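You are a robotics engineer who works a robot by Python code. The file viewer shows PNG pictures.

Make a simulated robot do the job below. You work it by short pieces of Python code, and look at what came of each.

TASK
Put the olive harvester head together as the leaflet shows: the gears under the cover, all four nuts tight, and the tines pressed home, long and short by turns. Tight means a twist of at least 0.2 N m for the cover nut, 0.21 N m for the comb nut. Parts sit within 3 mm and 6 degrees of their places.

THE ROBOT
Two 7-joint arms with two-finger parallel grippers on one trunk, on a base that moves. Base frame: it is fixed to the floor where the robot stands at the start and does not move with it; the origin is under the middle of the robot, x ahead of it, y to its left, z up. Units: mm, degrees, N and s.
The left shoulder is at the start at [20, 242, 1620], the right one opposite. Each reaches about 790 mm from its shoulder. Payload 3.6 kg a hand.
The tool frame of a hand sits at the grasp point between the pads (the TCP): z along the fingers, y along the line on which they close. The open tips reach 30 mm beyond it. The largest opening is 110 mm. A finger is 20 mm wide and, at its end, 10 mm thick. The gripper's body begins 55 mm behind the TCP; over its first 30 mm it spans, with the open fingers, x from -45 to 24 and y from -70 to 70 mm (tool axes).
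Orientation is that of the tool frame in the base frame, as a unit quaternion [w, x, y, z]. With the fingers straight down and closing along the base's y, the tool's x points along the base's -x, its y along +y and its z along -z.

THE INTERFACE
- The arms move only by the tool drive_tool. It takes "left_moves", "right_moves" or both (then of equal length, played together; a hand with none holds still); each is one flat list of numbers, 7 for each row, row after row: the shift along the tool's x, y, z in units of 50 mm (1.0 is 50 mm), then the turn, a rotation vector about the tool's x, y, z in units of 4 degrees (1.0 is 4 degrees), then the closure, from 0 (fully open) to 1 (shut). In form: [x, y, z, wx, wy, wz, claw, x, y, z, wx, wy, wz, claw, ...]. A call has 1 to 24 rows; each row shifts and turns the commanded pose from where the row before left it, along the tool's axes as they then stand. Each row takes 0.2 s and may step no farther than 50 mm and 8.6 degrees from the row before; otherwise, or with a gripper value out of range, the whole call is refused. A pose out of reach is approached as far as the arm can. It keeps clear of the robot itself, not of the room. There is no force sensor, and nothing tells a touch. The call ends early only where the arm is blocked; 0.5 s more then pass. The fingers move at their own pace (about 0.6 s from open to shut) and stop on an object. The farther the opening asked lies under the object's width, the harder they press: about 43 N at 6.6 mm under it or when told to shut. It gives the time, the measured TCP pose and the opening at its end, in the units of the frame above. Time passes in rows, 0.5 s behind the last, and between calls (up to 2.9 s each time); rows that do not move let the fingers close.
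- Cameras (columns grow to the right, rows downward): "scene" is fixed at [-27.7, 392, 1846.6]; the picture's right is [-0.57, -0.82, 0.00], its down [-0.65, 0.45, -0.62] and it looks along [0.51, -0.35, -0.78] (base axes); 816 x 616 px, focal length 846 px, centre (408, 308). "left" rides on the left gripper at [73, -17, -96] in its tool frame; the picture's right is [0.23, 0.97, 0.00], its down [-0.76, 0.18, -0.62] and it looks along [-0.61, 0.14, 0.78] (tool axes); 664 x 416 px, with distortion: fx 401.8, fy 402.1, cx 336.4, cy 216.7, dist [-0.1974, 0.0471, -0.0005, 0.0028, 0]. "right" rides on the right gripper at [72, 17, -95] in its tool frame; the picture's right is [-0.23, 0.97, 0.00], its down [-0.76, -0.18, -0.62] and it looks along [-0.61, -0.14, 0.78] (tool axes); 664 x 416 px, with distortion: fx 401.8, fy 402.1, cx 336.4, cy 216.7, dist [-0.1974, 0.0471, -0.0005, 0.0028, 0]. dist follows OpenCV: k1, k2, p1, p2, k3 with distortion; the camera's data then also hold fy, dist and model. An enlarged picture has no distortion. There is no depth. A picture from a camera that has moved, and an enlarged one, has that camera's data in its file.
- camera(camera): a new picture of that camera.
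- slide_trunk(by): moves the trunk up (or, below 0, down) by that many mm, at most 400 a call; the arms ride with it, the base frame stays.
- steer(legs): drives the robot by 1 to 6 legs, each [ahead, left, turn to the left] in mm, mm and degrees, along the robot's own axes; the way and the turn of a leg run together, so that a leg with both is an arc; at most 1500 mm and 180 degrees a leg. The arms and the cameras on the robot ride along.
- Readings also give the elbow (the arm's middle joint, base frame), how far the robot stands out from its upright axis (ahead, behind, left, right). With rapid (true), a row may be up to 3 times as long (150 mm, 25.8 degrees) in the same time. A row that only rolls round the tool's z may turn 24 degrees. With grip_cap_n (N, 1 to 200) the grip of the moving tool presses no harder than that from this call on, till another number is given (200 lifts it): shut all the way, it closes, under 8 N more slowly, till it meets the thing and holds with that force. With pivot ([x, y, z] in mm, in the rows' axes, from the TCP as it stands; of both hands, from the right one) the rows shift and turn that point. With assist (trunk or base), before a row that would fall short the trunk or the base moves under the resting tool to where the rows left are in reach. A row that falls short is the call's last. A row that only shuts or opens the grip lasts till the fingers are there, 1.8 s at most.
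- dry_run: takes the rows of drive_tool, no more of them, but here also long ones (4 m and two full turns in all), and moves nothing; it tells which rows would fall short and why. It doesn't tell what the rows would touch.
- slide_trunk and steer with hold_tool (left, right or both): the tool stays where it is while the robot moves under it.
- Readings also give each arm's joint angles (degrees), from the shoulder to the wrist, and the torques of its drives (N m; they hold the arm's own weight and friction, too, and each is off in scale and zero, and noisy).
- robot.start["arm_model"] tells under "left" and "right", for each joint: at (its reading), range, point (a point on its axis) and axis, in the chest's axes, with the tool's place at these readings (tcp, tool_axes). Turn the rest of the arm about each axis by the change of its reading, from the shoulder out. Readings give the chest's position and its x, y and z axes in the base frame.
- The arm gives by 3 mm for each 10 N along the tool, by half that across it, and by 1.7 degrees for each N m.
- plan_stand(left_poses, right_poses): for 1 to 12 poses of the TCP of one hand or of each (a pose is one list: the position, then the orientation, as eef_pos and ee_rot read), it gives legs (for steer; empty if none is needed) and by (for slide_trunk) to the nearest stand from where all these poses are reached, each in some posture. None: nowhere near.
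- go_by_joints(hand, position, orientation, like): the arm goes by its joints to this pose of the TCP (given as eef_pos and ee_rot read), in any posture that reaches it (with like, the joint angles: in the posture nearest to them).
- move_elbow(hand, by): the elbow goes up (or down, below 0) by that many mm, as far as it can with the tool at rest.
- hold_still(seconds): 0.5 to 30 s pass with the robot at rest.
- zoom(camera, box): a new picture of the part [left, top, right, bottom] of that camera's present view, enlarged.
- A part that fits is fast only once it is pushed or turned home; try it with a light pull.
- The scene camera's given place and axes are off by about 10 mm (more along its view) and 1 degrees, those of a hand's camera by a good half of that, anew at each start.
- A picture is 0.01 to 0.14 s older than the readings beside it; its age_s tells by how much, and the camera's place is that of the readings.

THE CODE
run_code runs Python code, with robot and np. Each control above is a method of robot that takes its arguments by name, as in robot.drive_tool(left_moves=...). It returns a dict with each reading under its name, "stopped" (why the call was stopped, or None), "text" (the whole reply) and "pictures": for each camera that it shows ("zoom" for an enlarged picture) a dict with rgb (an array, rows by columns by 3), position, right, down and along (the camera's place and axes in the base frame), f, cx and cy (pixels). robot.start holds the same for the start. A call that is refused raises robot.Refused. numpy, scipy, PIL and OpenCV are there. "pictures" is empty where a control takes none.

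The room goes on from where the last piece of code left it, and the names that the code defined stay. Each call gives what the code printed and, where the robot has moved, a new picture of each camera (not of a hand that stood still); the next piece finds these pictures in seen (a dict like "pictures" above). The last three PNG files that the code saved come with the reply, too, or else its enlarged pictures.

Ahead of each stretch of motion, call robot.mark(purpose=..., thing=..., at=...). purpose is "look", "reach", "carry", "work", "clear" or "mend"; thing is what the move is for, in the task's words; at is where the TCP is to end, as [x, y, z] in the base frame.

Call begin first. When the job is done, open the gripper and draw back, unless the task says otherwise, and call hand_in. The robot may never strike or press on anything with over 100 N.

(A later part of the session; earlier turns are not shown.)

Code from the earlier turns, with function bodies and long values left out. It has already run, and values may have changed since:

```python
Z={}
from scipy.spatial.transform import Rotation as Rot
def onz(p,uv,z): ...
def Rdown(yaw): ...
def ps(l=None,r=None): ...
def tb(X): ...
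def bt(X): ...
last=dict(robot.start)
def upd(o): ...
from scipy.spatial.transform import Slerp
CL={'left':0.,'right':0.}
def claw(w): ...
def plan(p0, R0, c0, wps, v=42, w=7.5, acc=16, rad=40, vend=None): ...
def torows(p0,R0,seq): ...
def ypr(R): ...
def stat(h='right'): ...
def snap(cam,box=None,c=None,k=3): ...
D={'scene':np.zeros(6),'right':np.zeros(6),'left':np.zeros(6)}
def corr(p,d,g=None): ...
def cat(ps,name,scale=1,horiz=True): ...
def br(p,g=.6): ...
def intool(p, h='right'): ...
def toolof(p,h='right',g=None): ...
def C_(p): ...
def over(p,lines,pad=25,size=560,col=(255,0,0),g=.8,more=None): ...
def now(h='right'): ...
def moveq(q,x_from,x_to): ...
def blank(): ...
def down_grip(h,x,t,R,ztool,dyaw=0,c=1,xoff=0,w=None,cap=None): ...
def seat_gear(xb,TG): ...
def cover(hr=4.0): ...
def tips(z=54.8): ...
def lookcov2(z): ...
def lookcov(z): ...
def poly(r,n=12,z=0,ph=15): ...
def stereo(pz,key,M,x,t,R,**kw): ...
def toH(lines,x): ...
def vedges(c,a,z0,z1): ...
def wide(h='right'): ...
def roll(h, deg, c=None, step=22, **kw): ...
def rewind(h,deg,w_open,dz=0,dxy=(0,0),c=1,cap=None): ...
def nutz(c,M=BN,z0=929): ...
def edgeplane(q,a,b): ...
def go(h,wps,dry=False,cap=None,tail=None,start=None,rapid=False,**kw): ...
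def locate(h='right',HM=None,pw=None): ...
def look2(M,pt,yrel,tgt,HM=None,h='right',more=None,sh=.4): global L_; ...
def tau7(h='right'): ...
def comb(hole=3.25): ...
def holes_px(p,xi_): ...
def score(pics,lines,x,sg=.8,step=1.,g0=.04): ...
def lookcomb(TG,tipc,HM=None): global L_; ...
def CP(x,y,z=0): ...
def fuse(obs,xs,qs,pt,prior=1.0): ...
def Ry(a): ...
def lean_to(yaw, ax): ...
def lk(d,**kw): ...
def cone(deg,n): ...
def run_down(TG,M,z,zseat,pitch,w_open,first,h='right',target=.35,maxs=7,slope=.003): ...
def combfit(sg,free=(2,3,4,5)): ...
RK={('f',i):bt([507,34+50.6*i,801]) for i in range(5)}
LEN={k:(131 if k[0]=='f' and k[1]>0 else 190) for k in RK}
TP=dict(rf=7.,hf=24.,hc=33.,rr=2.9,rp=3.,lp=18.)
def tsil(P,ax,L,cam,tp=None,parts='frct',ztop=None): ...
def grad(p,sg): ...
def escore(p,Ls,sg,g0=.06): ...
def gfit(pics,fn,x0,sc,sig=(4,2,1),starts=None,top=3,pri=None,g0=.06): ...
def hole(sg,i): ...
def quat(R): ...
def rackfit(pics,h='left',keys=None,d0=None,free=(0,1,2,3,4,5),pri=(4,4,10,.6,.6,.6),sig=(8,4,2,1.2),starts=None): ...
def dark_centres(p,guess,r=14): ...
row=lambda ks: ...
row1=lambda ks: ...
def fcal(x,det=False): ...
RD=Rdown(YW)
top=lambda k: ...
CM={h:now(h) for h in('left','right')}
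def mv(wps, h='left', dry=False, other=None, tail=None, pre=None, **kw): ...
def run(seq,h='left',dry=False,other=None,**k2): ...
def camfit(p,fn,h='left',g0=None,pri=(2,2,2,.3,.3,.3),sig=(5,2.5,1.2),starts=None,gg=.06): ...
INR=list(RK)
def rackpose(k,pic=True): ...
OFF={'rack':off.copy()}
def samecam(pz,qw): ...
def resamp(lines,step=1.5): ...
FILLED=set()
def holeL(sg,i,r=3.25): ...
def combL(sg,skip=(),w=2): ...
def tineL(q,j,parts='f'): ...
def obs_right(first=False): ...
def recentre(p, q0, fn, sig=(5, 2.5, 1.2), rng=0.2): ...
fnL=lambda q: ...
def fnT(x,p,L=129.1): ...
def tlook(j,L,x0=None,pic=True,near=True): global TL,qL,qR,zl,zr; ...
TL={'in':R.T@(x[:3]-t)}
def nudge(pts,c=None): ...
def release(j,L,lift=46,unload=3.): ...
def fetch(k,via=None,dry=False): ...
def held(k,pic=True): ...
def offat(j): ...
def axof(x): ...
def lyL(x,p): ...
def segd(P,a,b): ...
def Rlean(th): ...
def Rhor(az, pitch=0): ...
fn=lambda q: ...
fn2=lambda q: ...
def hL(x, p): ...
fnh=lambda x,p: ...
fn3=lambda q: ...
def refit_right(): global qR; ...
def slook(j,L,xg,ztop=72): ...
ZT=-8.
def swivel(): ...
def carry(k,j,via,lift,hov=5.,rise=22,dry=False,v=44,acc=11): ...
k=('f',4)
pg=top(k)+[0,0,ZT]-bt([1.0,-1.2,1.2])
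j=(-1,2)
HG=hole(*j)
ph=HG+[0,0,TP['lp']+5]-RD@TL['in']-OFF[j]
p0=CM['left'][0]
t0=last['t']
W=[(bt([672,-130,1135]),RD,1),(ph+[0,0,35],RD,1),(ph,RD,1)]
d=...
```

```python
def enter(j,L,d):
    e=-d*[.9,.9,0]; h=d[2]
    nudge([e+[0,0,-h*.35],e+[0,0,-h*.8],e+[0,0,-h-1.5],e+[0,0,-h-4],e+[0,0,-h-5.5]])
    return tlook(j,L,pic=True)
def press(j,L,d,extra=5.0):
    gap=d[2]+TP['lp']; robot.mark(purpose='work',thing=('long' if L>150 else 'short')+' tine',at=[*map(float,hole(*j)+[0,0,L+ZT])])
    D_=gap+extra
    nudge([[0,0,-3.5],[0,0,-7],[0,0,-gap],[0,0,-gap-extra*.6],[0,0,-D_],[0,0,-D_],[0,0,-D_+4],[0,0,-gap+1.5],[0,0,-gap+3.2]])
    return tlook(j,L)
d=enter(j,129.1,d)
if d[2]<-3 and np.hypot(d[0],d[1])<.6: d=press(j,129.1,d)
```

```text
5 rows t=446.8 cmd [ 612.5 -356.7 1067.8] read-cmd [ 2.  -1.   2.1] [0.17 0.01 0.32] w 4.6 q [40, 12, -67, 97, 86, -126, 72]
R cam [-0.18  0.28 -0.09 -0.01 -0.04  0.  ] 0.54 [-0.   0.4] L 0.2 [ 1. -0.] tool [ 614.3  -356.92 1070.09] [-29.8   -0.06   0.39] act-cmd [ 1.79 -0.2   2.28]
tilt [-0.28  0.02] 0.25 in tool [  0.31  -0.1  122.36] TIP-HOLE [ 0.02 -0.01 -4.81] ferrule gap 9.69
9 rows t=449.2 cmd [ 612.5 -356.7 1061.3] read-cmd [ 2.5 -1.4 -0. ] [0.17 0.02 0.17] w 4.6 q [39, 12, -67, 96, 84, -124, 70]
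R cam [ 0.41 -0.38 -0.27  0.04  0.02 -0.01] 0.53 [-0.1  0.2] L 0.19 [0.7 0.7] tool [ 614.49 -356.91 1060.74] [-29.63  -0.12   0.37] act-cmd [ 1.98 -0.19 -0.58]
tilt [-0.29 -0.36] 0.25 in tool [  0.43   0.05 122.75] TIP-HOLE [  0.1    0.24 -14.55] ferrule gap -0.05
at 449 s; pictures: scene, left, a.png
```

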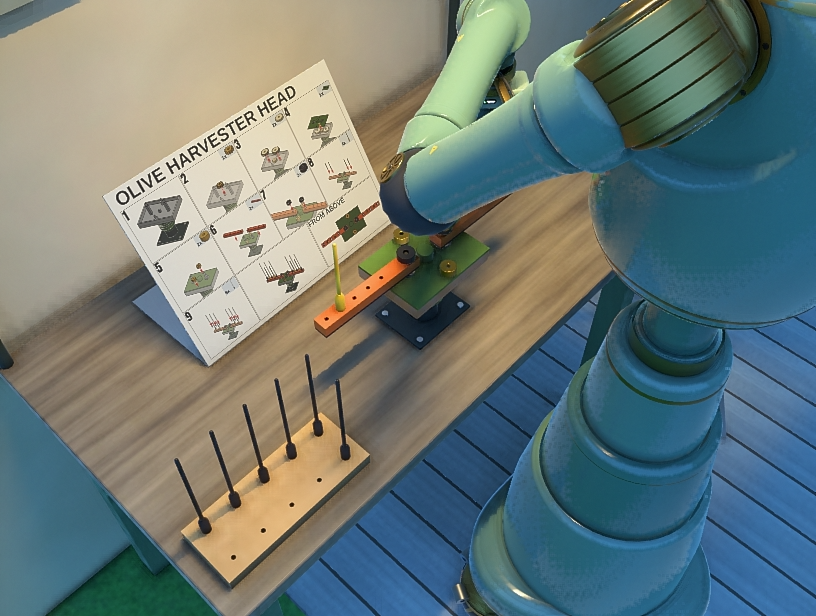

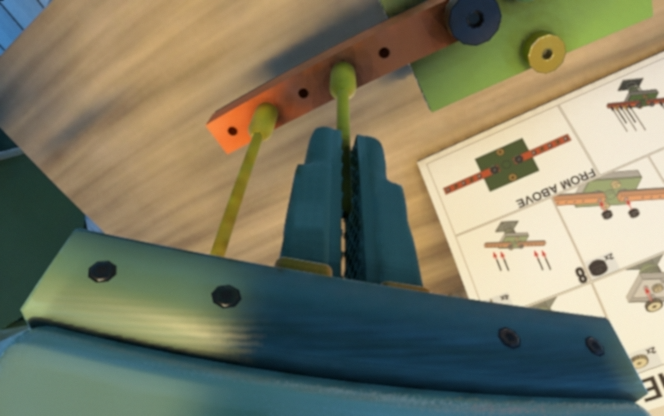

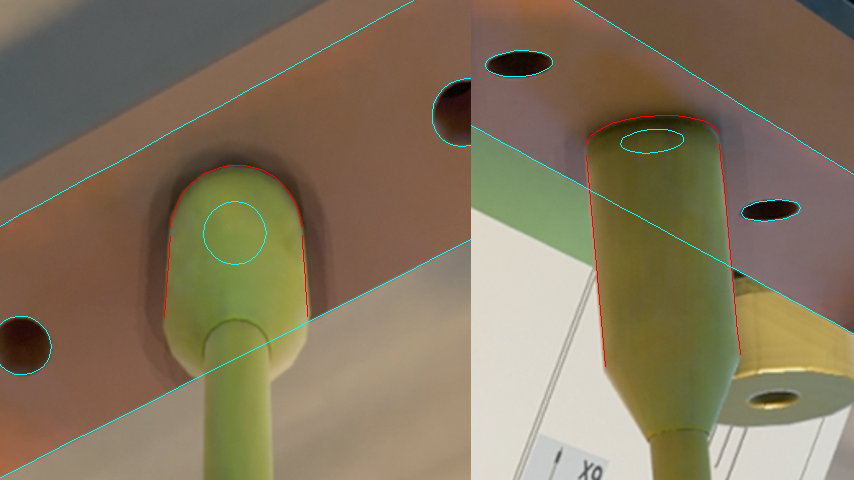

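```python
def release(j,L,lift=56,unload=2.):
    p0,R0=CM['left']; c=claw(24)
    robot.mark(purpose='clear',thing=('long' if L>150 else 'short')+' tine',at=[*map(float,p0+[0,0,lift-unload])])
    b=p0-[0,0,unload]
    run([(b,R0,c)]+[(b+[0,0,lift*f],R0,c) for f in(.12,.45,.8,1)]); FILLED.add(j); TL.pop('in',None)
release(j,129.1)
ZT=-12.; k=('b',0); pg=top(k)+[0,0,ZT]-bt([1.5,-1,1.2])
W=[(bt([548,-110,1118]),RD,claw(24)),(pg+[0,0,115],RD,claw(24)),(pg,RD,claw(24))]
if mv(W,dry=True,v=42,vend=9,rad=30):
    robot.mark(purpose='mend',thing='long tine, as half of a pair of tongs for the dropped short tine',at=[*map(float,top(k)+[0,0,ZT])])
    mv(W,v=42,vend=9,rad=30); x=held(k)
```

```text
5 rows t=451.3 cmd [ 612.5 -356.7 1115.3] read-cmd [ 1.5 -1.8  0.4] [0.18 0.04 0.27] w 24.5 q [46, 13, -68, 102, 97, -134, 82]
16 rows: every row is in reach
16 rows t=454.9 cmd [560.4  34.6 977. ] read-cmd [-0.1 -1.9  1.2] [0.19 0.02 0.21] w 24.5 q [4, 62, -37, 99, 76, -78, 8]
in hand [-0.99  0.31  0.22  0.19] 0.45
at 455 s; pictures: scene, left, a.png
```

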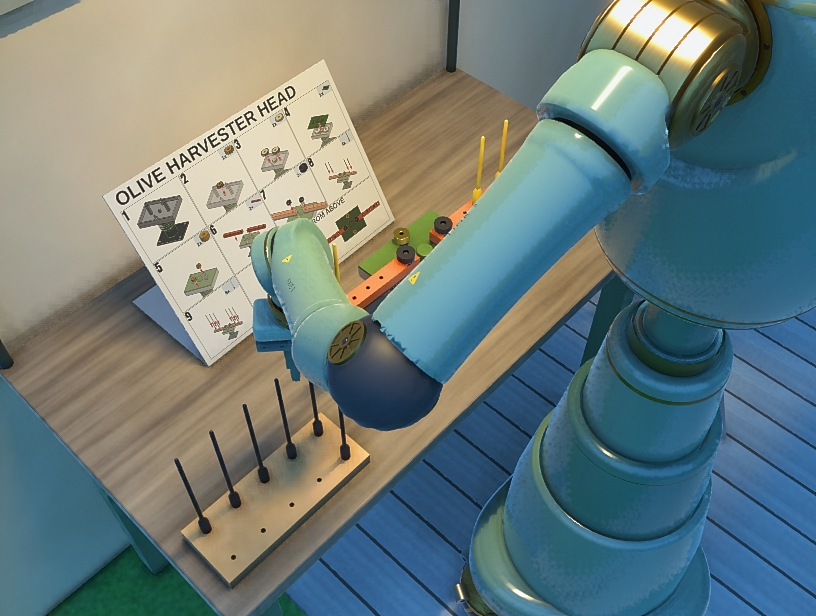

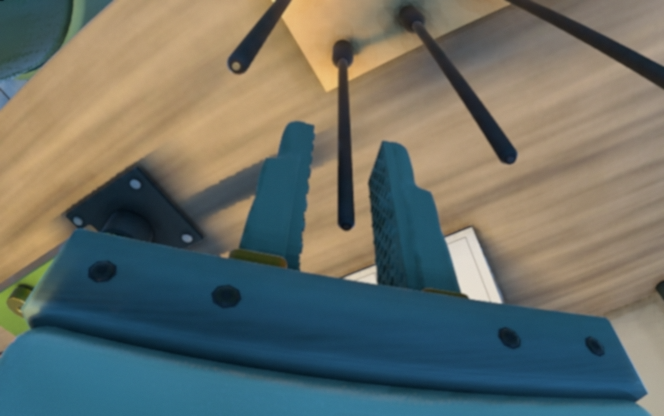

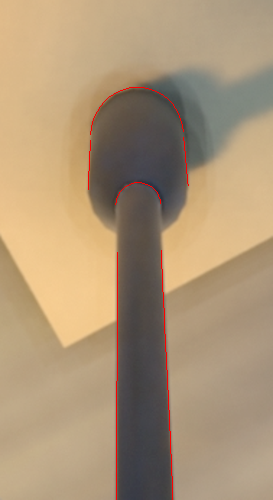

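```python
nudge([[0,0,0]],c=1); p0=CM['left'][0]
mv([(p0+[0,0,60],RD,1)],v=16,acc=7); x=held(k,pic=False); INR.remove(k)
if last['left_grip_width']>2.5 and abs(x[0])<3:
    W=[(bt([552,-35,1042]),RD,1),(bt([425,-40,1042]),RD,1)]
    if mv(W,dry=True,v=26,acc=8,rad=25): mv(W,v=26,acc=8,rad=25); x=held(k); INL=x.copy()
print(last['stands out'])
```

```text
1 rows t=455.4 cmd [560.4  34.6 977. ] read-cmd [ 0.1 -1.8  0.9] [0.19 0.01 0.22] w 4.1 q [4, 62, -37, 99, 76, -78, 8]
6 rows t=457.0 cmd [ 560.4   34.6 1037. ] read-cmd [ 0.9 -1.   2. ] [0.13 0.   0.21] w 4.1 q [5, 70, -36, 109, 83, -83, 14]
in hand [-1.13  0.03  0.31  0.02] 0.53
11 rows: every row is in reach
11 rows t=459.5 cmd [ 425.  -40. 1042.] read-cmd [-0.2 -2.1  2.7] [0.12 0.02 0.16] w 4.1 q [-12, 80, -43, 136, 59, -75, 41]
in hand [-1.32  0.12  0.54 -0.07] 0.51
[289.0, 296.0, 616.0, 592.0]
at 460 s; pictures: scene, left, a.png
```

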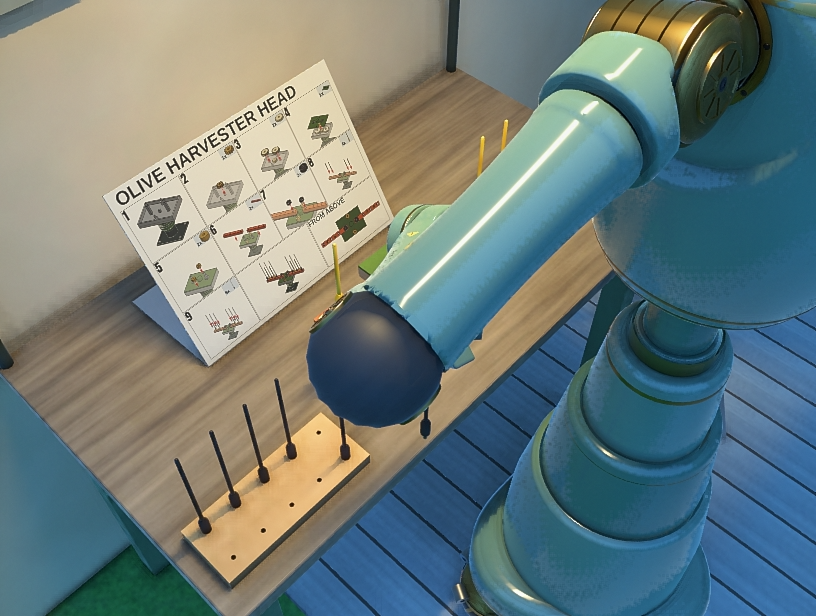

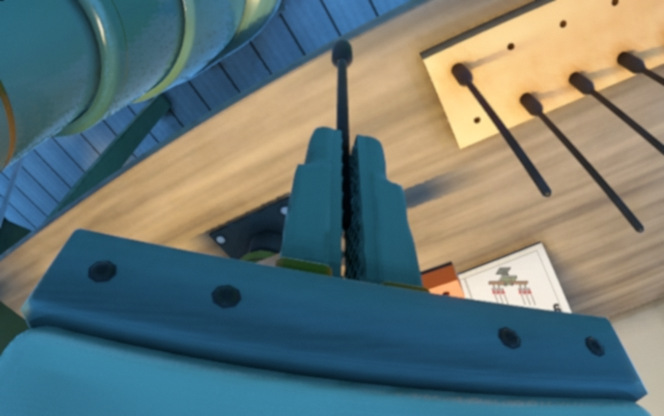

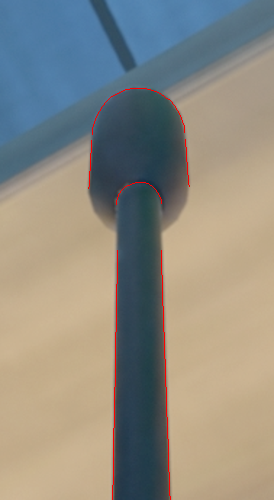

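```python
robot.mark(purpose='mend',thing='second long tine, as the other half of the tongs',at=[*map(float,top(('f',0))+[0,0,ZT])])
o=upd(robot.steer(legs=[[-20,-100,0],[-210,0,0],[64,242,48]])); print(o['stopped'],o['text'].split('\n')[:2]); b=last['robot x, y, heading']; print(tb(np.r_[b[:2],0]),b[2]-12)
stat('left'); stat('right'); print(tb(last['right_elbow']))
CM={h:now(h) for h in('left','right')}
RDr=Rdown(105); k=('f',0); pg=top(k)+[0,0,ZT]
mv([(pg+[0,0,130],RDr,claw(24)),(pg,RDr,claw(24))],h='right',dry=True)
print(ps(r=[[*map(float,pg),*quat(RDr)]])); blank()
```

```text
None ['t: 464.7', 'left_eef_pos: [-169.6, 67.3, 1042.6]']
[  -6.29 -240.24    0.  ] 48.6
left t 464.7 pos [-169.6   67.3 1042.6] uvz [-151.9   101.09 1042.6 ] yaw,tilt [18.89  0.01  0.11] w 4.1 
  q [-12.0, 79.9, -43.0, 135.6, 59.1, -74.9, 40.8] tau [2.52, 6.95, 4.18, 2.43, 0.11, -0.15, -0.14]
right t 464.7 pos [ 321.6 -137.4 1049.9] uvz [ 286.01 -201.26 1049.9 ] yaw,tilt [136.15 -18.14  29.18] w 107.8 
  q [38.6, 70.9, -95.7, 129.7, 45.7, -32.0, 5.5] tau [5.08, 4.84, 3.33, 4.36, -0.11, 0.36, 0.0]
[ 460.84 -510.47 1352.8 ]
14 rows: every row is in reach
([[75.0, 0.0, 0.0]], -100.0)
at 465 s; pictures: scene, right, left, a.png
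```

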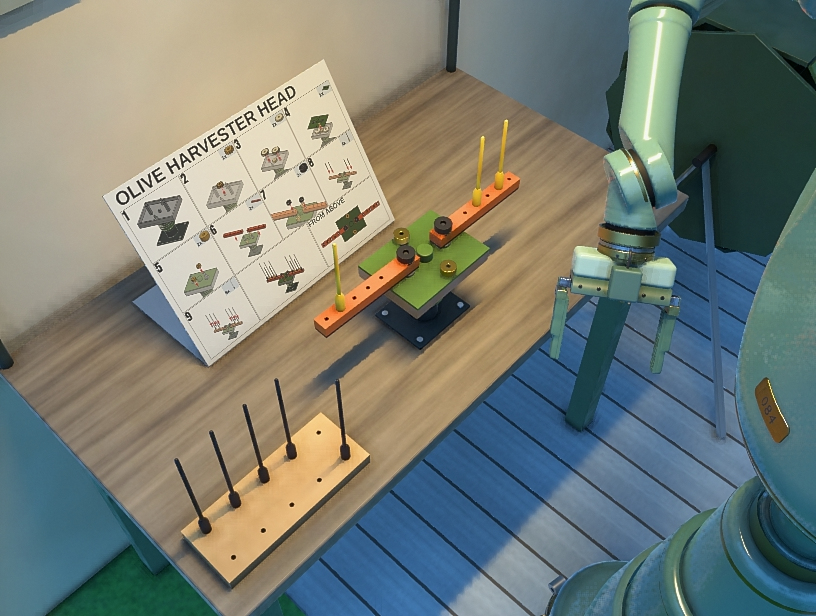

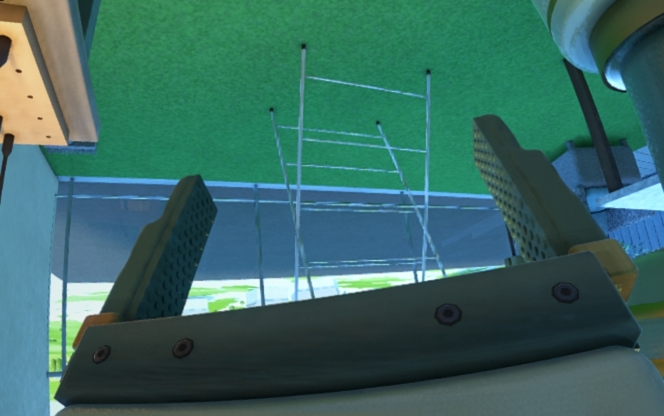

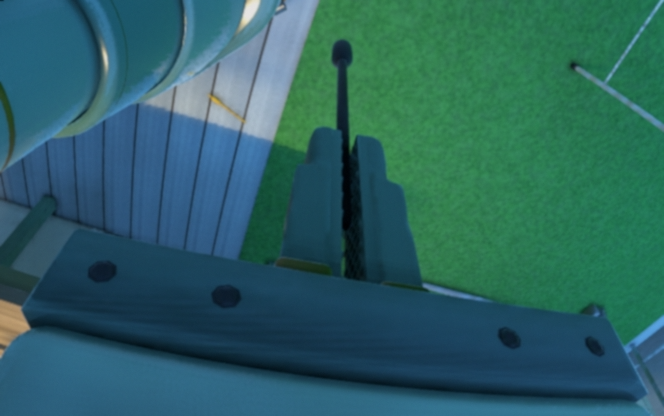

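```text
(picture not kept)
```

```python
Z['f3']=snap('left',c=(226,108),k=6); qf=C_(snap('left'))
for n,uv in dict(peg=(209,95),tip=(244,121),ladder=(573,67),wheel=(280,8),leg=(50,200)).items(): print(n,tb(onz(qf,uv,4)).round())
o=upd(robot.slide_trunk(by=-110)); print(o['stopped'],tb(last['chest position']),last['left_grip_width'])
CM={h:now(h) for h in('left','right')}
W=[(pg+[0,0,130],RDr,claw(24)),(pg+[0,0,55],RDr,claw(24))]
p0=CM['right'][0]; W=[((p0+W[0][0])/2*[1,1,0]+[0,0,1085],Slerp([0,1],Rot.from_matrix([CM['right'][1],RDr]))(.5).as_matrix(),claw(50))]+W
if mv(W,h='right',dry=True,v=40,vend=9): mv(W,h='right',v=40,vend=9)
pr=snap('right',box=[60,0,580,326]); fn=lambda q:sum([tsil(RK[a],[0,0,1],LEN[a],q['position'],parts='frt') for a in INR],[])
g,s=camfit(pr,fn,'right',starts=[np.r_[a,b,0,0,0,0.] for a in(-3,0,3) for b in(-3,0,3)]); t,R=toolof(pr,'right',g); q=corr(pr,D['right'],g)
print(g,s,'tool',tb(t),ypr(R),'top in tool',R.T@(top(k)-t))
cat([over(q,fn(q),size=700),Z['f3']],'a.png')
```

```text
peg [ 332. -144.    4.]
tip [382. -20.   4.]
ladder [-154.  849.    4.]
wheel [20. -9.  4.]
leg [ 964. -717.    4.]
None [   5.85 -230.76 1351.7 ] 4.1
15 rows: every row is in reach
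15 rows t=469.9 cmd [ 507.    33.6 1033.2] read-cmd [-0.5  0.9  0.6] [-0.16  0.12 -0.03] w 24.0 q [72, 28, -79, 70, 105, -103, 28]
[ 0.65 -0.57  1.06 -0.18  0.06  0.11] 0.4374041717984566 tool [ 507.88   33.28 1034.87] [104.93   0.05  -0.16] top in tool [-0.45  0.92 44.66]
at 470 s; pictures: scene, right, left, a.png
```

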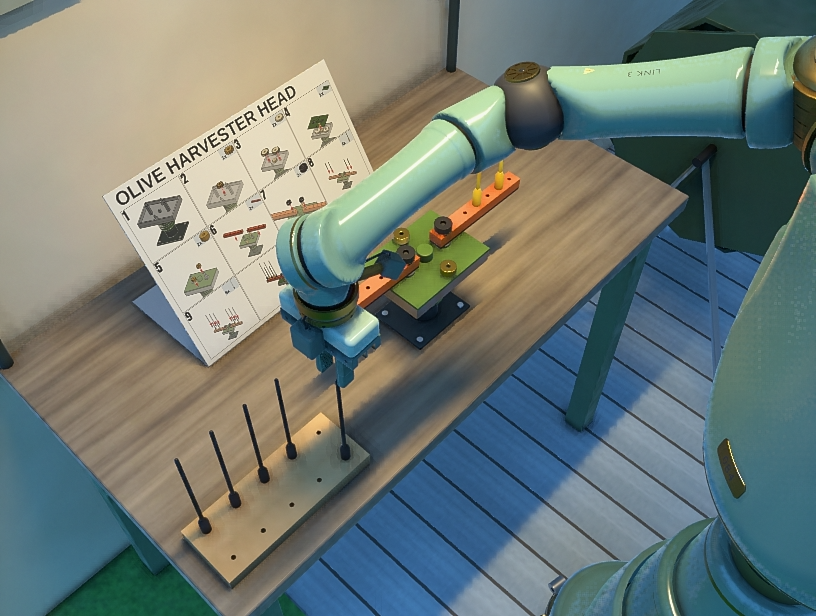

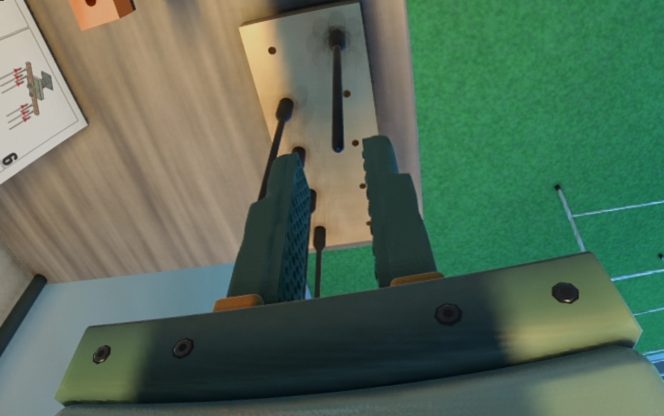

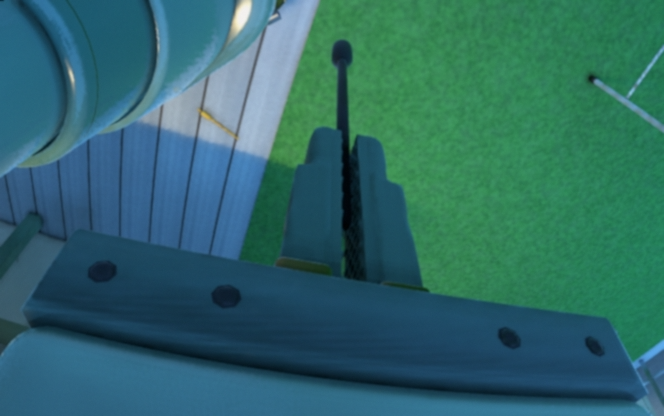

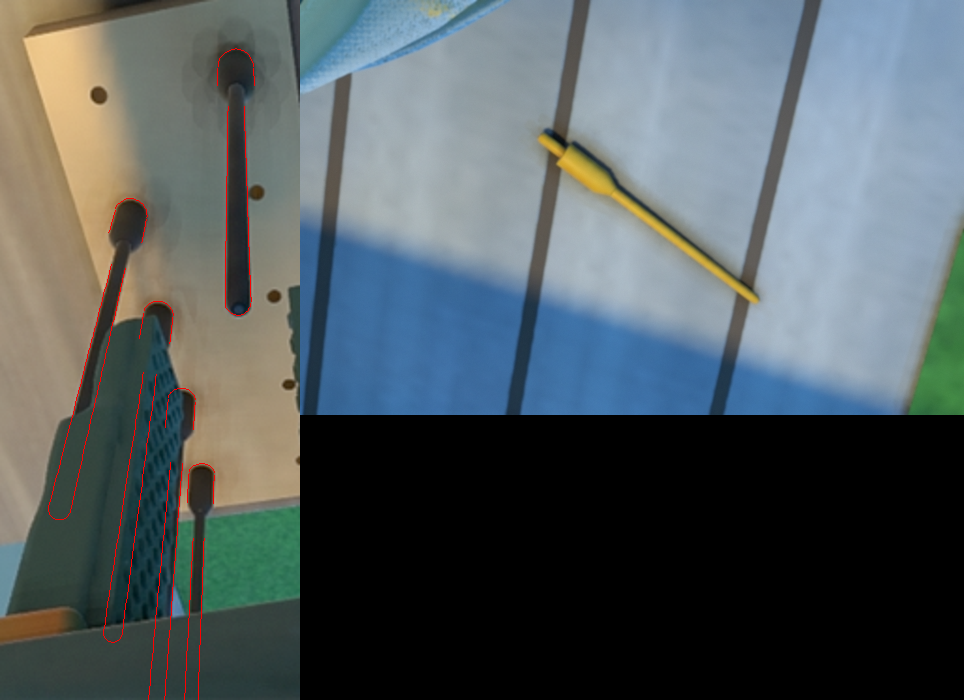

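```python
def heldR(L=189.2,pic=True):
    pz=snap('right',c=(337,70),k=3.5); q=corr(intool(pz,'right'),D['right']); z0=L+ZT+.3
    fn=lambda x,p:tsil(np.r_[x[:2],z0],[np.radians(x[2]),np.radians(x[3]),-1],L,p['position'],parts='frc',ztop=L-45)
    x,s=gfit([q],fn,[0,0,0,0],[1,1,.3,.3],pri=np.array([4,4,.4,.4]),starts=[np.array([a,b,0,0.]) for a in range(-4,5) for b in range(-4,5)])
    print('in right hand',x.round(2),round(s,2))
    if pic: over(q,fn(x,q),size=500,pad=60,g=.7).save('a.png')
    return x
pc=CM['right'][0]+(pg-t)
mv([(pc+[0,0,25],RDr,None),(pc,RDr,None)],h='right',v=20,acc=10,vend=7,rad=8,tail=[((0,0,0),None),((0,0,0),1)])
mv([(pc+[0,0,55],RDr,1)],h='right',v=16,acc=7); xr_=heldR(pic=False); INR.remove(k)
if last['right_grip_width']>2.5 and abs(xr_[0])<3:
    b=last['robot x, y, heading']; c0=tb(np.r_[b[:2],0])[:2]; h0=b[2]-12; c1=np.array([-150,-286.]); h1=18
    hm=np.radians((h0+h1)/2); dd=c1-c0; f=np.radians(h1-h0)/2/np.sin(np.radians(h1-h0)/2)
    leg=[float(f*(dd@[np.cos(hm),np.sin(hm)])),float(f*(dd@[-np.sin(hm),np.cos(hm)])),h1-h0]; print(leg)
    robot.mark(purpose='mend',thing='dropped short tine',at=[*map(float,bt([340,-126,185]))])
    o=upd(robot.steer(legs=[leg])); b=last['robot x, y, heading']; print(o['stopped'],tb(np.r_[b[:2],0]),b[2]-12); stat('left'); stat('right')
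    xr_=heldR()
```

```text
7 rows t=471.8 cmd [506.1  33.8 976.5] read-cmd [-0.8  1.   0.8] [-0.16  0.05 -0.11] w 4.4 q [67, 25, -79, 63, 98, -95, 22]
6 rows t=473.5 cmd [ 506.1   33.8 1031.5] read-cmd [-0.2  1.1  0.5] [-0.17  0.08 -0.  ] w 4.4 q [72, 28, -78, 70, 105, -103, 28]
in right hand [-0.12 -0.29  0.13 -0.  ] 0.51
[-146.97822918005036, 41.28806964524675, -30.6]
None [-148.62 -288.91    0.  ] 18.5
left t 475.4 pos [-113.9   60.4  933.7] uvz [-98.85  82.76 933.7 ] yaw,tilt [-11.59  -0.07   0.14] w 4.1 
  q [-8.7, 81.6, -47.3, 136.7, 56.1, -72.8, 42.7] tau [2.07, 7.41, 3.89, 3.03, 0.11, -0.24, -0.12]
right t 475.4 pos [ 486.  -209.6 1031.1] uvz [ 431.8  -306.06 1031.1 ] yaw,tilt [74.31  0.05 -0.1 ] w 4.4 
  q [71.9, 28.1, -78.5, 69.5, 104.7, -102.9, 28.4] tau [18.63, -0.86, 5.89, 1.34, -0.03, -0.13, -0.03]
in right hand [-0.21 -0.37  0.31  0.07] 0.51
at 475 s; pictures: scene, right, left, a.png
```

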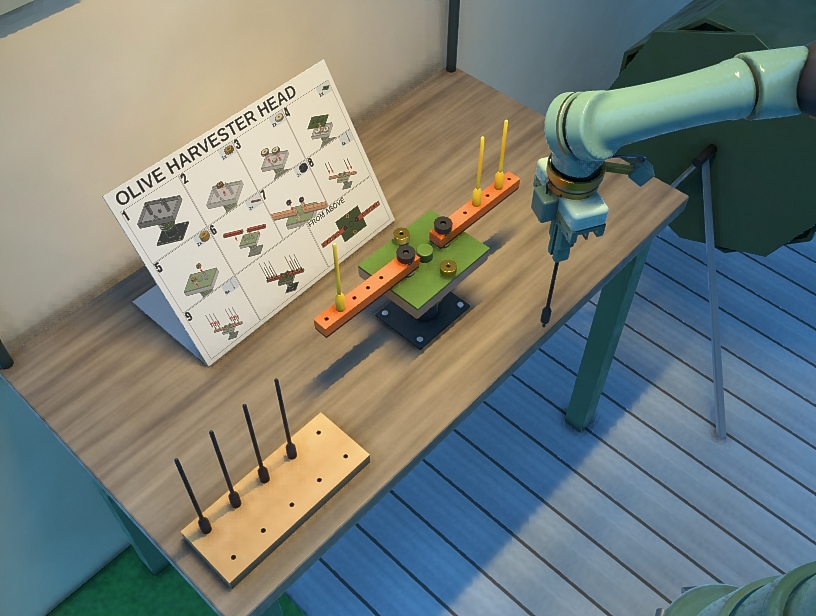

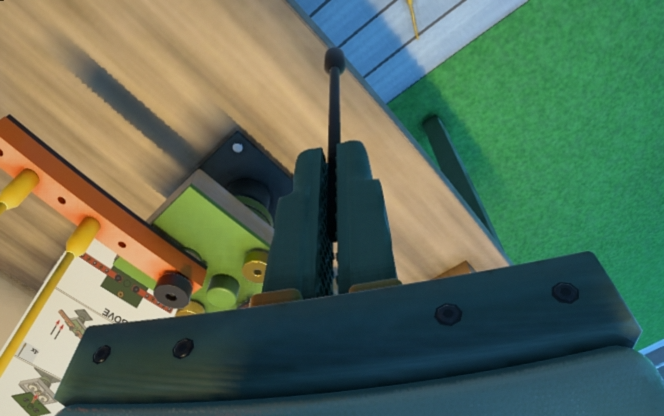

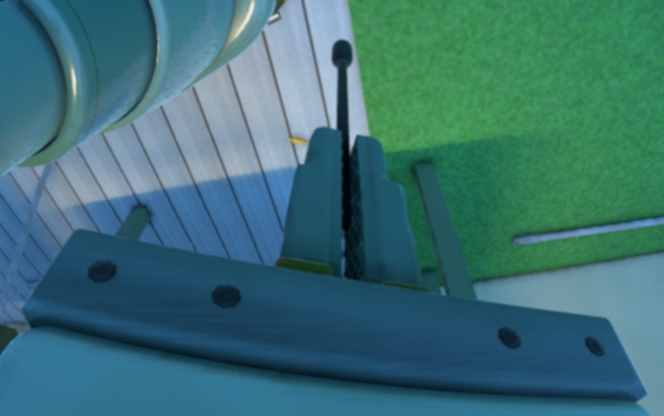

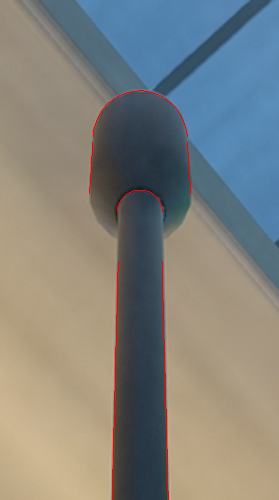

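```python
def unit(v): v=np.array(v,float); return v/np.linalg.norm(v)
def azv(a): return bt([np.cos(np.radians(a)),np.sin(np.radians(a)),0])
TIP={'left':np.array([-1.4,.1,192.4]),'right':np.array([-.25,-.37,192.0])}
def Vrot(aaz,hd,lam=23):
    a=azv(aaz); n=azv(aaz+90); l=azv(hd+90); out={}
    for h,sg in(('left',1),('right',-1)):
        w=unit(sg*l*np.tan(np.radians(lam))+[0,0,1]); z=-w; y=unit(np.cross(w,a)); y*=np.sign(y@n); x=np.cross(y,z); out[h]=np.c_[x,y,z]
    return out
def Vpose(P,half,aaz,hd,lam=23):
    Rs=Vrot(aaz,hd,lam); n=azv(aaz+90); return {h:(P+sg*n*half-Rs[h]@TIP[h],Rs[h]) for h,sg in(('left',1),('right',-1))}
def ease(N): s=np.arange(1,N+1)/N; return s*s*(3-2*s)*.6+.4*s if N>2 else s
def two(goal,N,dry=False,prof=None,via=None):
    seqs={}
    for h in('left','right'):
        p0,R0=CM[h]; p1,R1=goal[h]; sl=Slerp([0,1],Rot.from_matrix([R0,R1])); fs=ease(N) if prof is None else prof
        pm=(p0+p1)/2 if not via or h not in via else via[h]
        seqs[h]=[((1-f)**2*p0+2*f*(1-f)*pm+f*f*p1,sl(min(1,f)).as_matrix(),CL[h]) for f in fs]
    return run2(seqs,dry)
def run2(seqs,dry=False):
    kw={h+'_moves':sum(torows(*CM[h],seqs[h]),[]) for h in seqs}
    if dry: t_=robot.dry_run(**kw)['text']; t_=[l for l in t_.split('\n') if 'reach' in l or 'short' in l]; print(t_); return all('every row' in l for l in t_)
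    t0=last['t']; o=upd(robot.drive_tool(**kw)); odd=[l for l in o['text'].split('\n') if any(k_ in l for k_ in('reach','short','block','stop','back'))]
    if o['stopped'] or odd:
        print('!!',o['stopped'],odd); CM.update({h:now(h) for h in seqs}); raise RuntimeError('short')
    for h in seqs:
        CM[h]=seqs[h][-1][:2]; p,R=now(h); print(h,'cmd',tb(CM[h][0]).round(1),'read-cmd',tb(p-CM[h][0]).round(1),'w',last[h+'_grip_width'],'q',np.round(last[h+'_joint angles']).astype(int).tolist(),'elbow',tb(last[h+'_elbow']).round())
    print('t',last['t'],'extra',round(last['t']-t0-.2*len(seqs['left'])-.3,1)); return o
CM={h:now(h) for h in('left','right')}
b=last['robot x, y, heading']; HD=b[2]-12; B0=np.r_[b[:2],0]; PT_=bt([340.5,-124,0]); rel=PT_-B0; print('ahead',rel@azv(HD),'left',rel@azv(HD+90))
AAZ=67.; Ppre=B0+azv(HD)*365+azv(HD+90)*(rel@azv(HD+90))+[0,0,715]
G2=Vpose(Ppre,35,AAZ,HD)
for h in G2: print(h,tb(G2[h][0]).round(),ypr(G2[h][1]).round(1),'rot',np.degrees(Rot.from_matrix(CM[h][1].T@G2[h][1]).magnitude()).round(),'cam',tb(G2[h][0]+G2[h][1]@[80,0,-100]).round(),'wrist',tb(G2[h][0]-190*G2[h][1][:,2]).round())
two(G2,20,dry=True)
Gf=Vpose(Ppre*[1,1,0]+[0,0,2],10,AAZ,HD)
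for h in G2:
    t_=robot.dry_run(**{h+'_moves':sum(torows(*CM[h],[(*G2[h],1),(*Gf[h],1)]),[])})['text'].split('\n')[0]; print(t_)
```

```text
ahead 516.1686713773224 left 1.1933506863676961
left [141. -88. 893.] [ 79.    7.1 -21.7] rot 91.0 cam [  92. -119. 1007.] wrist [ 117.  -18. 1067.]
right [ 253. -257.  892.] [79.  -7.1 21.7] rot 23.0 cam [ 229. -362.  961.] wrist [ 276. -327. 1067.]
['every row is in reach']
left hand would fall short: row 2 (row 2: the arm is stretched; short by 480.0 mm and 0.0 degrees; the last pose is in reach with the trunk moved by -450.0 mm; with assist the robot looks for a place from which the rows are in reach)
right hand would fall short: row 2 (row 2: the arm is stretched; short by 511.0 mm and 0.0 degrees; the last pose is in reach with the trunk moved by -450.0 mm; with assist the robot looks for a place from which the rows are in reach)
at 475 s; pictures: scene
```

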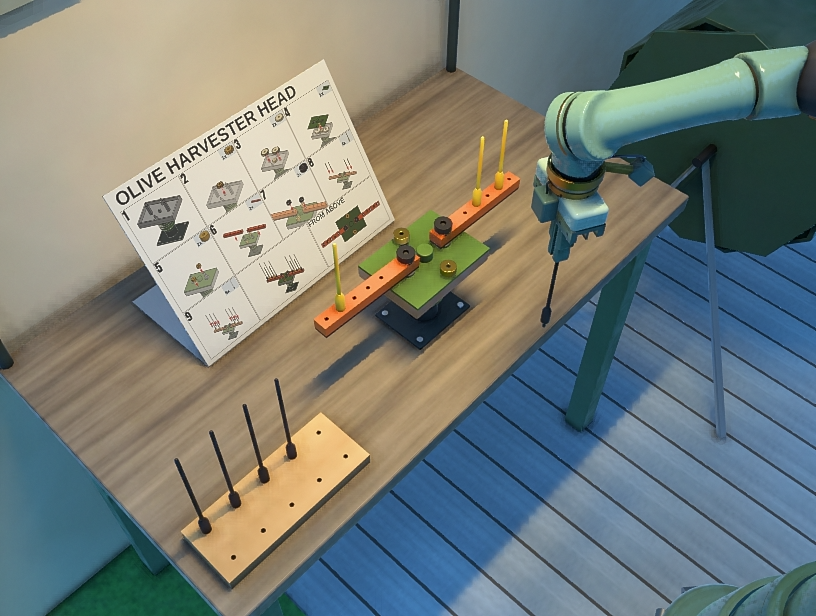

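```python
two(G2,20)
if min(last['left_grip_width'],last['right_grip_width'])>2.5:
    o=upd(robot.slide_trunk(by=-400)); print(o['stopped'],o['text'].split('\n')[0],tb(last['chest position']),last['chest axes'],last['trunk travel left (down, up)'],last['stands out'])
    stat('left'); stat('right'); print(tb(last['left_elbow']),tb(last['right_elbow']))
blank()
```

```text
left cmd [140.5 -88.2 892.5] read-cmd [ 0.3 -0.5 -0.7] w 4.1 q [16, 27, -44, 103, 73, -92, 117] elbow [-148.   98. 1079.]
right cmd [ 252.7 -256.9  891.8] read-cmd [-0.3 -0.5  1.2] w 4.5 q [44, 34, -76, 92, 83, -68, 24] elbow [ 189. -591. 1150.]
t 479.9 extra 0.2
None t: 485.2 [  -2.47 -241.05  954.2 ] [[0.7819, 0.4576, -0.4235], [-0.5051, 0.8631, 0.0], [0.3655, 0.2139, 0.9059]] [-65.0, 698.0] [447.0, 315.0, 480.0, 500.0]
left t 485.2 pos [155.3 -56.4 493.1] uvz [140.18 -87.46 493.1 ] yaw,tilt [ 78.99   7.06 -21.58] w 4.1 
  q [18.9, 35.3, -46.5, 124.7, 58.1, -89.0, 125.9] tau [1.97, 0.72, 2.64, 4.42, 0.36, 0.18, -0.08]
right t 485.2 pos [ 298.7 -199.8  492.5] uvz [ 250.63 -257.54  492.5 ] yaw,tilt [79.2  -7.19 21.77] w 4.5 
  q [46.7, 42.0, -70.1, 117.6, 64.5, -75.1, 40.9] tau [6.51, 0.78, 3.53, 5.07, 0.03, 0.37, -0.06]
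[-123.24  144.07  677.6 ] [ 244.4  -610.56  714.3 ]
at 485 s; pictures: scene, right, left, a.png
```

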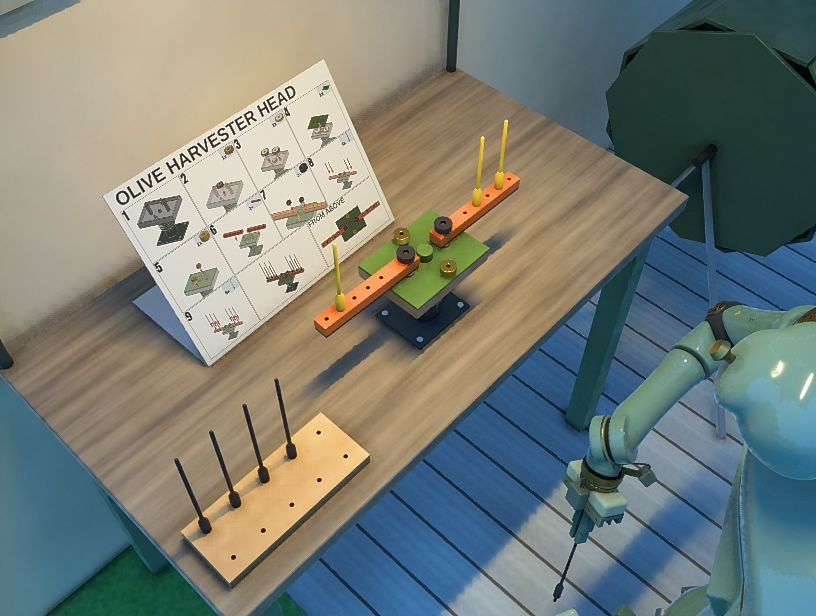

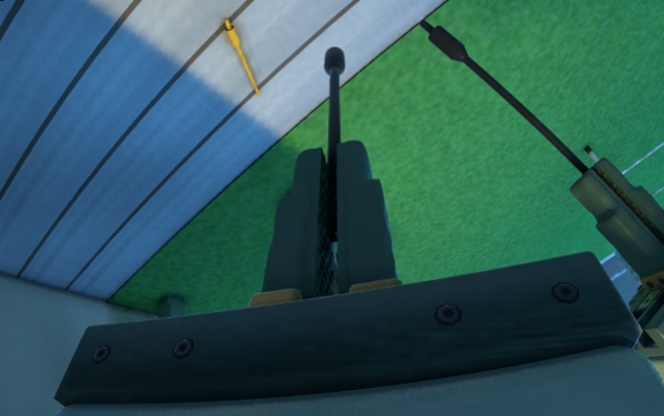

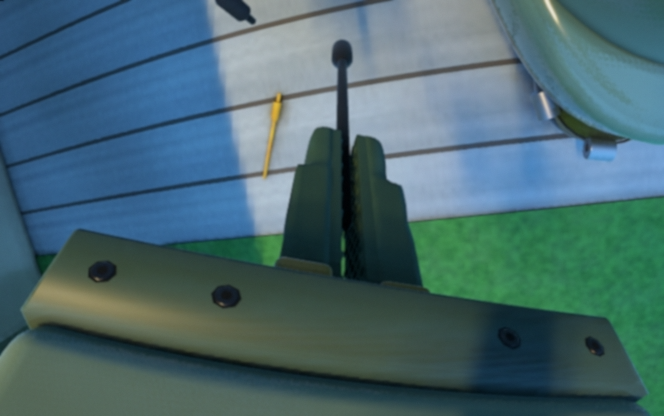

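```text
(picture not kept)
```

```python
def lyL(x,p,parts='frtp'): return tsil(x[:3],axof(x),129.1,p['position'],dict(TP,hf=22),parts=parts)
def floorfit(h,c,x0,k=4):
    q=C_(snap(h,c=c,k=k)); f=lambda y,p:lyL(np.r_[y[:2],7.6,y[2],-2.2],p)
    y,s=gfit([q],f,[*x0[:2],x0[3]],[1,1,.5],sig=(5,2.5,1.2),starts=[np.r_[x0[:2]+[a,b],x0[3]+c_] for a in range(-12,13,2) for b in range(-12,13,2) for c_ in(-3,0,3)],top=5)
    print(h,tb(np.r_[y[:2],0]),y[2]-12,round(s,2)); return np.r_[y[:2],7.6,y[2],-2.2],over(q,f(y,q),size=450,pad=30)
x0=np.r_[bt([337,-133,7.6]),79,-2.2]
xa,ia=floorfit('left',(273,135),x0); xb_,ib=floorfit('right',(243,55),x0); cat([ia,ib],'a.png')
XT=(xa+xb_)/2
o=upd(robot.slide_trunk(by=-62)); print(o['stopped'],tb(last['chest position']),last['stands out'])
CM={h:now(h) for h in('left','right')}
AAZ=XT[3]-12; PT_=XT[:3]+axof(XT)*15; rel=PT_-B0; print('ahead',rel@azv(HD),'left',rel@azv(HD+90),AAZ)
Ppre=B0+azv(HD)*365+azv(HD+90)*(rel@azv(HD+90))+[0,0,60]
G3=Vpose(Ppre,30,AAZ,HD); Gf=Vpose(Ppre*[1,1,0]+[0,0,-3],6,AAZ,HD)
print('floor:'); two(Gf,20,dry=True)
if two(G3,10,dry=True): two(G3,10); print(last['stands out'])
```

```text
left [ 334.67 -128.61    0.  ] 66.33031615560984 0.57
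right [ 334.62 -130.8     0.  ] 66.2458725763328 0.56
None [  28.73 -231.33  890.  ] [447.0, 315.0, 468.0, 504.0]
ahead 518.8750483428162 left 8.74280767355367 66.28809436597132
floor:
['every row is in reach']
['every row is in reach']
left cmd [142.9 -82.7 237.5] read-cmd [ 0.3 -0.3 -0.3] w 4.1 q [21, 22, -46, 82, 46, -53, 90] elbow [-93.  85. 583.]
right cmd [ 245.6 -248.1  236.8] read-cmd [ 0.3 -0.2  1.2] w 4.5 q [40, 25, -70, 76, 51, -45, 13] elbow [ 208. -539.  588.]
t 489.0 extra 0.2
[444.0, 315.0, 416.0, 425.0]
at 489 s; pictures: scene, right, left, a.png
```

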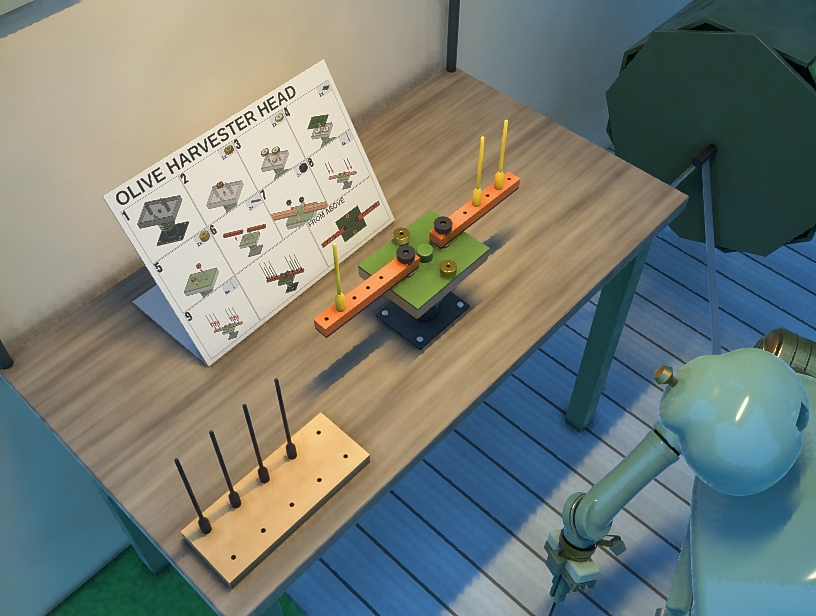

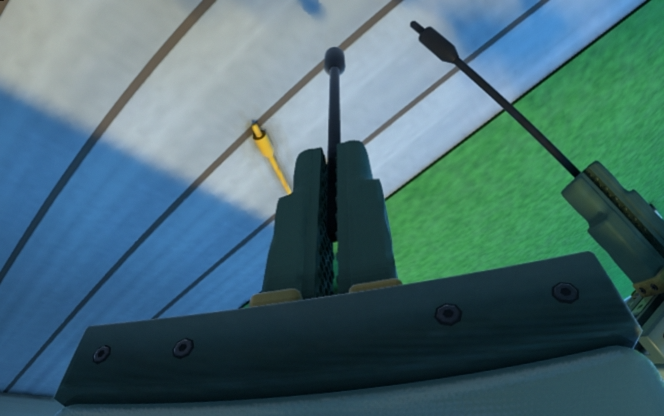

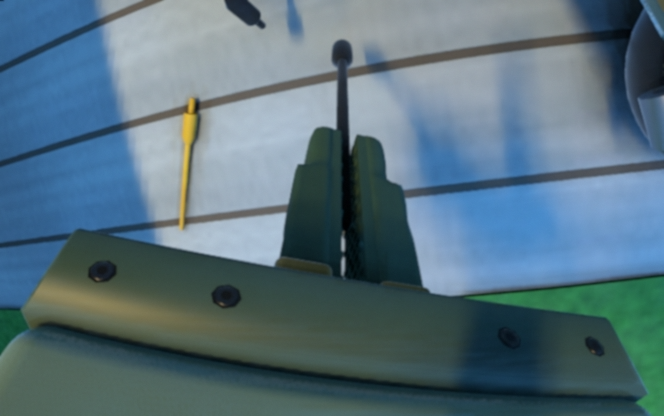

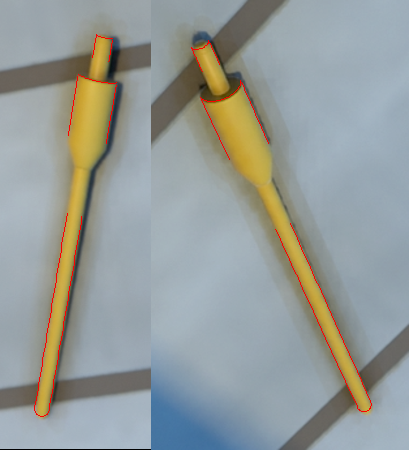

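```python
o=upd(robot.steer(legs=[[152,0,0]])); b=last['robot x, y, heading']; print(o['stopped'],o['text'].split('\n')[0],tb(np.r_[b[:2],0]),b[2]-12,tb(last['right_elbow']))
CM={h:now(h) for h in('left','right')}; HD=b[2]-12; B0=np.r_[b[:2],0]
Z['vl']=snap('left',box=[230,0,410,130]); Z['vr']=snap('right',box=[270,0,450,130])
cat([br(Z['vl'],.7),br(Z['vr'],.7)],'a.png')
```

```text
None t: 491.5 [   1.19 -241.63    0.  ] 17.9 [ 353.17 -493.21  592.9 ]
at 491 s; pictures: scene, right, left, a.png
```

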